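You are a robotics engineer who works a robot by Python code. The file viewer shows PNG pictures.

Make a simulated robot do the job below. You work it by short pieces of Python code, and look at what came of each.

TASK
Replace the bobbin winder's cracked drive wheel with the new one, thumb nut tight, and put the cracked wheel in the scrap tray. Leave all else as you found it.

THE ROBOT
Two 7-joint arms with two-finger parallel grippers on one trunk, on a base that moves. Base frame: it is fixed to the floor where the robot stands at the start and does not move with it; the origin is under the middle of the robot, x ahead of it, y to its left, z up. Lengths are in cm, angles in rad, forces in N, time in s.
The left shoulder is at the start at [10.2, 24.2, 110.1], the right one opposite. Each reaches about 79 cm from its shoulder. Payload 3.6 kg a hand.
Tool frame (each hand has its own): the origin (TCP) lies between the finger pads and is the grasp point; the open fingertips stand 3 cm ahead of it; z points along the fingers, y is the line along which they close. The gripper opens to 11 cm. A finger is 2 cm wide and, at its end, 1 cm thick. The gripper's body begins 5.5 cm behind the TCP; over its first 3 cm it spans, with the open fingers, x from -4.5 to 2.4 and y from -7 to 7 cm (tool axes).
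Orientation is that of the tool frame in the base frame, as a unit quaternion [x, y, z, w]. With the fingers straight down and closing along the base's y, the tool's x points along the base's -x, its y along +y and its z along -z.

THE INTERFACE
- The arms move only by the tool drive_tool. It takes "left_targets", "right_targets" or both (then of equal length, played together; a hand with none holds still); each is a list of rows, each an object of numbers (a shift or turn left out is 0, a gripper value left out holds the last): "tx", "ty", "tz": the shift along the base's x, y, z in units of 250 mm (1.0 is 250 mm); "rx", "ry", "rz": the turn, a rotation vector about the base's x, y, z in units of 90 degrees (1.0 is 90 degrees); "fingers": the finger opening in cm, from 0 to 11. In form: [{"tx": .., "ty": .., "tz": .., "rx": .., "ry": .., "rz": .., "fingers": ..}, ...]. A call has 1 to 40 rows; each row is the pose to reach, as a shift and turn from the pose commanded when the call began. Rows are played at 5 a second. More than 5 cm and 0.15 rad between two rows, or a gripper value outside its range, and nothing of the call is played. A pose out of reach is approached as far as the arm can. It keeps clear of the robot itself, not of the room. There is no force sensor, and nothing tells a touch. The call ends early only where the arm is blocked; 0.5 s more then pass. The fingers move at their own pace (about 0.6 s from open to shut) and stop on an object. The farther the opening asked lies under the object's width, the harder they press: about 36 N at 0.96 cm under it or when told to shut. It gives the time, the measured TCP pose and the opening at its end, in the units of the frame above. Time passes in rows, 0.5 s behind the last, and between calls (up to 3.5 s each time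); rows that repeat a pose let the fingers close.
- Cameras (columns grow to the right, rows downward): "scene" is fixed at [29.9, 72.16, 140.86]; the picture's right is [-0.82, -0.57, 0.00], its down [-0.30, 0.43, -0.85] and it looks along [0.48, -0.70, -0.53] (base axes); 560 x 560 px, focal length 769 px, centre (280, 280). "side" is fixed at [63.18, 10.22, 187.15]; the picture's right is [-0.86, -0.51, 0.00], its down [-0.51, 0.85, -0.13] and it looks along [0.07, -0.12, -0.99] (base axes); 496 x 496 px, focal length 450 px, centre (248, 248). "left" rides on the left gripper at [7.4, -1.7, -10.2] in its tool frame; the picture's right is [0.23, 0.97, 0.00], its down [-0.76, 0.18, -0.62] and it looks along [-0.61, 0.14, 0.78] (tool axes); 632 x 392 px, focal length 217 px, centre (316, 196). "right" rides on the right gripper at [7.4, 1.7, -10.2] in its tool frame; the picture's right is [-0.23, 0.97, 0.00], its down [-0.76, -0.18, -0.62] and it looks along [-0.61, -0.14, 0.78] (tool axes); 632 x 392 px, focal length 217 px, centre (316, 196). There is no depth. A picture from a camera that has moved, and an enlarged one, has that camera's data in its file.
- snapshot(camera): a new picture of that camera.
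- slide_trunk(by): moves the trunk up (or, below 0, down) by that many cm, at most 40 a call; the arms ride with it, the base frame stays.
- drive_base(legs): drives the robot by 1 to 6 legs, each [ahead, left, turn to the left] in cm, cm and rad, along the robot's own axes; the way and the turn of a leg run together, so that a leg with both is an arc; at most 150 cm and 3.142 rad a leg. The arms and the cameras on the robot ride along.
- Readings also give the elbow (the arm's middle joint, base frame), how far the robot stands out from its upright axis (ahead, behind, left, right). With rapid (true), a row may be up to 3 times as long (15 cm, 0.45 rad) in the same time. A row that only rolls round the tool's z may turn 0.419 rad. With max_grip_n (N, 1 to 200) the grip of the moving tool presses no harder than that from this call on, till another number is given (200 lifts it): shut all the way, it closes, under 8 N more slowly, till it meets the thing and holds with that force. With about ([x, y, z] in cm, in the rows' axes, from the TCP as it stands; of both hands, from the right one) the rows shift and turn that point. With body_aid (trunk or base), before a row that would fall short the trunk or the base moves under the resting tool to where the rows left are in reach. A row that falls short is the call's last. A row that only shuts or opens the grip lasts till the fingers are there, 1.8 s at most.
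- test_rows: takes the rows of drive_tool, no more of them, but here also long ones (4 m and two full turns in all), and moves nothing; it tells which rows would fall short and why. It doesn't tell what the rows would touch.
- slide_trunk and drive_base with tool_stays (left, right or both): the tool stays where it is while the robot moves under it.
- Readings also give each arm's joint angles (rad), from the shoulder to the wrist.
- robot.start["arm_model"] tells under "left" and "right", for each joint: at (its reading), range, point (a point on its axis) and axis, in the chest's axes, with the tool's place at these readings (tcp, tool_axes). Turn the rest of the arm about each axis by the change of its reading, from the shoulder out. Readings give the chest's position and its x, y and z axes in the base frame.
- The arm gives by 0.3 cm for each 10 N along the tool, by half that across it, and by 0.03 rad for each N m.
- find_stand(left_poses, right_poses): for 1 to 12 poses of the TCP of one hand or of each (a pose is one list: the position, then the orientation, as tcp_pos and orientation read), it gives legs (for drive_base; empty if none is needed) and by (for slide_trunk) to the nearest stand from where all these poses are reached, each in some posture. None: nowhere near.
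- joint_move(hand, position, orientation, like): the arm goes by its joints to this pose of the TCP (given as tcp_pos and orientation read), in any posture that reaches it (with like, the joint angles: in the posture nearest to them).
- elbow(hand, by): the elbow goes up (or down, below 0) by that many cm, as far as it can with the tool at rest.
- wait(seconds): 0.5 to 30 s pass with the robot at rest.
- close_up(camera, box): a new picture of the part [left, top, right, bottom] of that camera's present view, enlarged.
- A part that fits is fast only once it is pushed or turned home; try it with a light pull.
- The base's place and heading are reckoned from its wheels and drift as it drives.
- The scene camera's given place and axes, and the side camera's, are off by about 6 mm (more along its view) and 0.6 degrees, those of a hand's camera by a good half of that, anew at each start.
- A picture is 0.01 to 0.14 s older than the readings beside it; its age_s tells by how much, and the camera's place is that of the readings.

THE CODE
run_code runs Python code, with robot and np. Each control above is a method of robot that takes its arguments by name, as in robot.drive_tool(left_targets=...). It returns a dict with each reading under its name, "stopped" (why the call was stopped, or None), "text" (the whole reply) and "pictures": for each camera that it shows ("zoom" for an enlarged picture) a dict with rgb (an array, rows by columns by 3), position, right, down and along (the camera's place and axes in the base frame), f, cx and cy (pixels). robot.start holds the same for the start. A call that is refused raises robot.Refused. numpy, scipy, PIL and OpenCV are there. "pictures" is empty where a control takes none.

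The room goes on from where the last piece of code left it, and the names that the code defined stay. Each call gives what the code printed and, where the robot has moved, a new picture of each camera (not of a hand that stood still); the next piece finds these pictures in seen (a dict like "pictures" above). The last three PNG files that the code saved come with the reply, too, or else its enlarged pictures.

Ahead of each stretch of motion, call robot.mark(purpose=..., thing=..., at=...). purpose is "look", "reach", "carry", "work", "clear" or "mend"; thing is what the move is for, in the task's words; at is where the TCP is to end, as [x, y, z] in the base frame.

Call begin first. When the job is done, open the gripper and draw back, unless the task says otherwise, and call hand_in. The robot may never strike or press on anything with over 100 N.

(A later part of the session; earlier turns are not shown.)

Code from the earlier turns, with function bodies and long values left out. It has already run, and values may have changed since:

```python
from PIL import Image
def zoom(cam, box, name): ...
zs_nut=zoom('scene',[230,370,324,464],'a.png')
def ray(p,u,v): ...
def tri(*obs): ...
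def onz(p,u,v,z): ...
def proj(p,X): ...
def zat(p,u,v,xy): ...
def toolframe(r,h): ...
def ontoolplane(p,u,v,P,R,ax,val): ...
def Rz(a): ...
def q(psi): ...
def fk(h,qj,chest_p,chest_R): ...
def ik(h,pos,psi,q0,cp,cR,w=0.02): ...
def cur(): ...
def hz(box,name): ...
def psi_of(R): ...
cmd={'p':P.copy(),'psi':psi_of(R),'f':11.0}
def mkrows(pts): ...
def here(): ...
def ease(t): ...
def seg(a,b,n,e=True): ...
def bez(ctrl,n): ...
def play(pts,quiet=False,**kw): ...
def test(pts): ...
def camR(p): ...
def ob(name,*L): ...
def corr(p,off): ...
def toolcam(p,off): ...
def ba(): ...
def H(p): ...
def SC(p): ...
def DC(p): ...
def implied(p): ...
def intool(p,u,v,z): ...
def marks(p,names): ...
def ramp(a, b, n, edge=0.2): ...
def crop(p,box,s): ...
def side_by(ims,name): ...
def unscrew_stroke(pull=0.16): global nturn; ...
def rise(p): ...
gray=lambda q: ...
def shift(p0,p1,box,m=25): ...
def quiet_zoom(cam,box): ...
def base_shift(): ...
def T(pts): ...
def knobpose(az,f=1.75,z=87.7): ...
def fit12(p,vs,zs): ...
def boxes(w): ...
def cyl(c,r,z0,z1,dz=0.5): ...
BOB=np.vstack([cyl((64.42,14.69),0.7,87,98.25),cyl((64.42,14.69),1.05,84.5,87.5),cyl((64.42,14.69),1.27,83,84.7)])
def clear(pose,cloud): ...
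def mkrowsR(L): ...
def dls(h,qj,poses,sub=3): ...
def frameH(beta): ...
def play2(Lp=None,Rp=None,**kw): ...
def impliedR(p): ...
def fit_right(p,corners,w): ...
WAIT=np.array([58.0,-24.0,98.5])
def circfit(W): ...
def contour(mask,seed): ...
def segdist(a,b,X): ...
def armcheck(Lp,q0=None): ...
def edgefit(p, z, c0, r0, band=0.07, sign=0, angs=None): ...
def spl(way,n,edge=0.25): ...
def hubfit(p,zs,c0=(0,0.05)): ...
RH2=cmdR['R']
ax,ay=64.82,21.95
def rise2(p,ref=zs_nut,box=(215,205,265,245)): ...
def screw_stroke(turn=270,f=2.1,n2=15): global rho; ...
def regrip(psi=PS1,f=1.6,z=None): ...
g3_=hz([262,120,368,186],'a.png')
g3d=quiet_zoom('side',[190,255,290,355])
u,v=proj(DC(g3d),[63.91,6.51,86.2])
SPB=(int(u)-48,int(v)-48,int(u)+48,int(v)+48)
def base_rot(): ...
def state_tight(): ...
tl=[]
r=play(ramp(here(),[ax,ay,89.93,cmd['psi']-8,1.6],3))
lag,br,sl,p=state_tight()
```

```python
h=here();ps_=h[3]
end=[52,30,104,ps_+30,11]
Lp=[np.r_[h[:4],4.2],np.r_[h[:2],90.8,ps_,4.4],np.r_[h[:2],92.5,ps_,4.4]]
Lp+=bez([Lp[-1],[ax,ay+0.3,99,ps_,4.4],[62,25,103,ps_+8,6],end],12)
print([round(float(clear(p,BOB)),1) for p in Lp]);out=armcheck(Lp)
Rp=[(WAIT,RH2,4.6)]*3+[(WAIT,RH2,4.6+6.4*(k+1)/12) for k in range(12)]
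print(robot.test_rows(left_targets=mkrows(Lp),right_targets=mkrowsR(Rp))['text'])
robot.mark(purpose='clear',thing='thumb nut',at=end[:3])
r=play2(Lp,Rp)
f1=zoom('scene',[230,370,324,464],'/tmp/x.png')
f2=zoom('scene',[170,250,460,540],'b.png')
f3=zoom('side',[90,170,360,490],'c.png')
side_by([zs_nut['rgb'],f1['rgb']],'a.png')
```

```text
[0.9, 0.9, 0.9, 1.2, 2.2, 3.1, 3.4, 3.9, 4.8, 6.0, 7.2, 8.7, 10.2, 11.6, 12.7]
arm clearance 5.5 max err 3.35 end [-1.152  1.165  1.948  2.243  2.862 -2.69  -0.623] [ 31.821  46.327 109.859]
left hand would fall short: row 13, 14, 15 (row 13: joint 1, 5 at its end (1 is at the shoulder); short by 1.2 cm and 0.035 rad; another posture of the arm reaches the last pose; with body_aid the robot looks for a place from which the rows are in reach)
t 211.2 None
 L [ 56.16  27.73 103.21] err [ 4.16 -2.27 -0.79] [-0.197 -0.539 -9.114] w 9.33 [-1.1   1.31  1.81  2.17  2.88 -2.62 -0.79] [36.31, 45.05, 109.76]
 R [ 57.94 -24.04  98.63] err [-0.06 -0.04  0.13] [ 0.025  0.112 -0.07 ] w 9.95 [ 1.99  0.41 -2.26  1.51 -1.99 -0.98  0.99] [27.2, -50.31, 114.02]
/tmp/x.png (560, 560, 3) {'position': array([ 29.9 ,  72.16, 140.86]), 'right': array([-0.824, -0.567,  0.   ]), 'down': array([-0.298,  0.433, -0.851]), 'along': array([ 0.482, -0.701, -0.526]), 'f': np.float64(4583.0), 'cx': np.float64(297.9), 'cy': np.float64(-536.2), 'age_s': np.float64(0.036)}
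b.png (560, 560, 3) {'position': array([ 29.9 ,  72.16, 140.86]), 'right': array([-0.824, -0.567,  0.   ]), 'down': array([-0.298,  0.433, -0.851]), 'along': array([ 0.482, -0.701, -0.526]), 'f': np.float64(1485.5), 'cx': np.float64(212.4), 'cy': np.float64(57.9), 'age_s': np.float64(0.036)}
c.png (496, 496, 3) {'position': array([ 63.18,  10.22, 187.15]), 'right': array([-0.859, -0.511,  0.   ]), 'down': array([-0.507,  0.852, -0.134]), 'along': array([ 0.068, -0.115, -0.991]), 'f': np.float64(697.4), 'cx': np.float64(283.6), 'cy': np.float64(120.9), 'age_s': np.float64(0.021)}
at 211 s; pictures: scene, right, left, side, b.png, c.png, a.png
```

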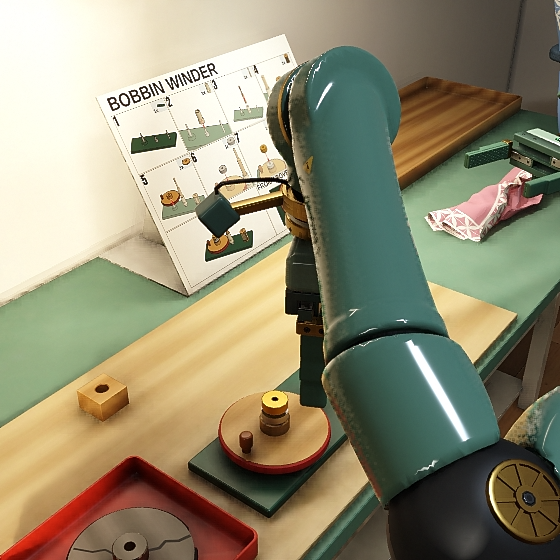

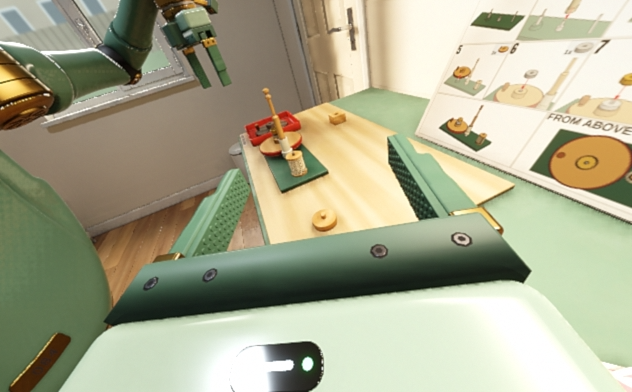

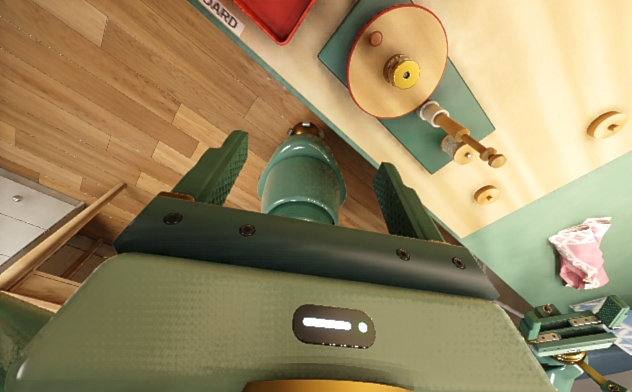

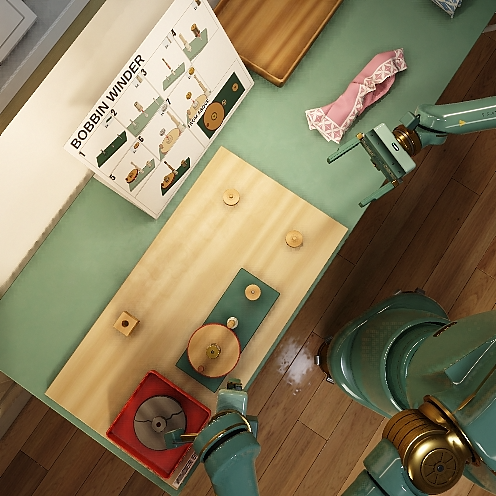

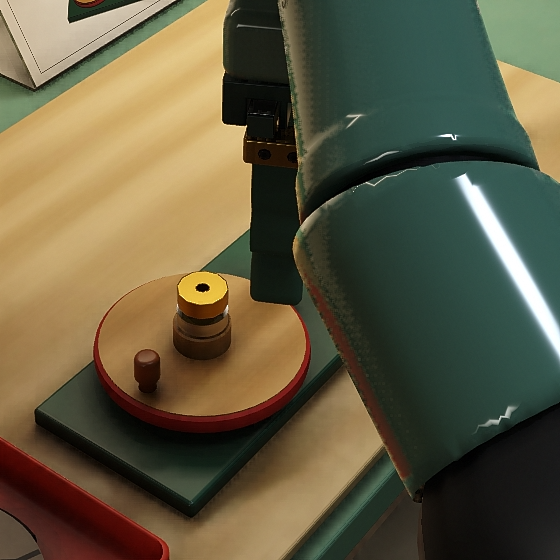

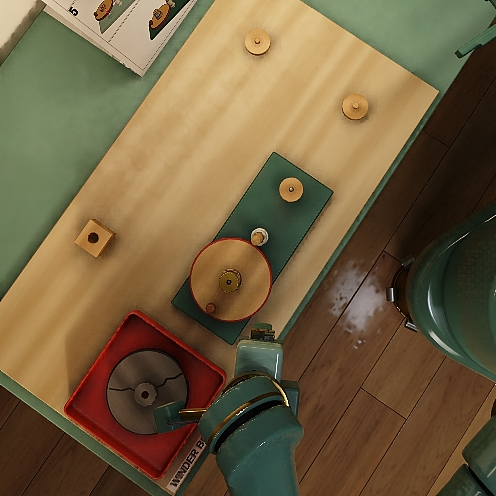

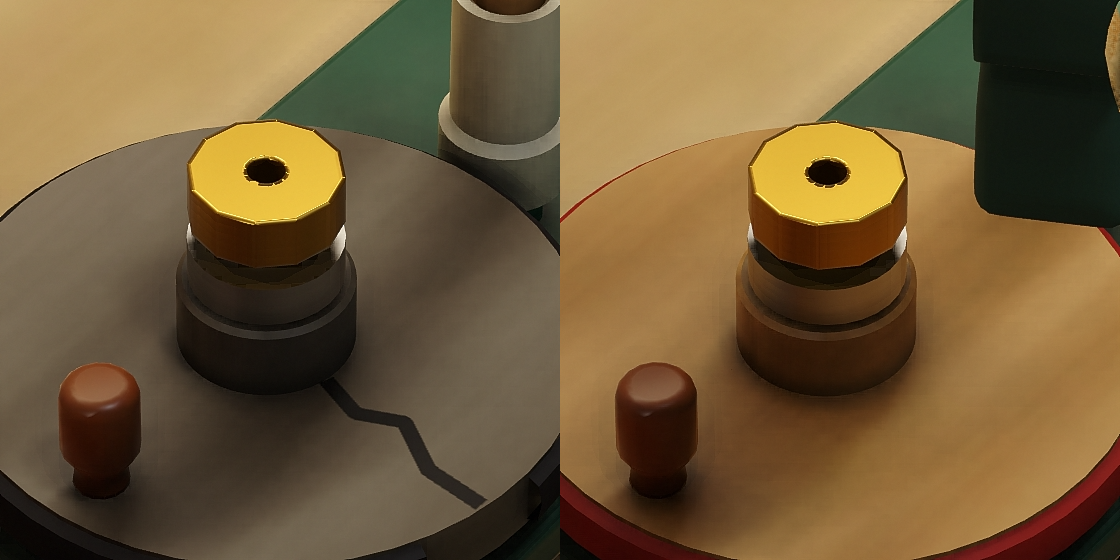

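Request:
hand_in()

```text
Handed in.
```

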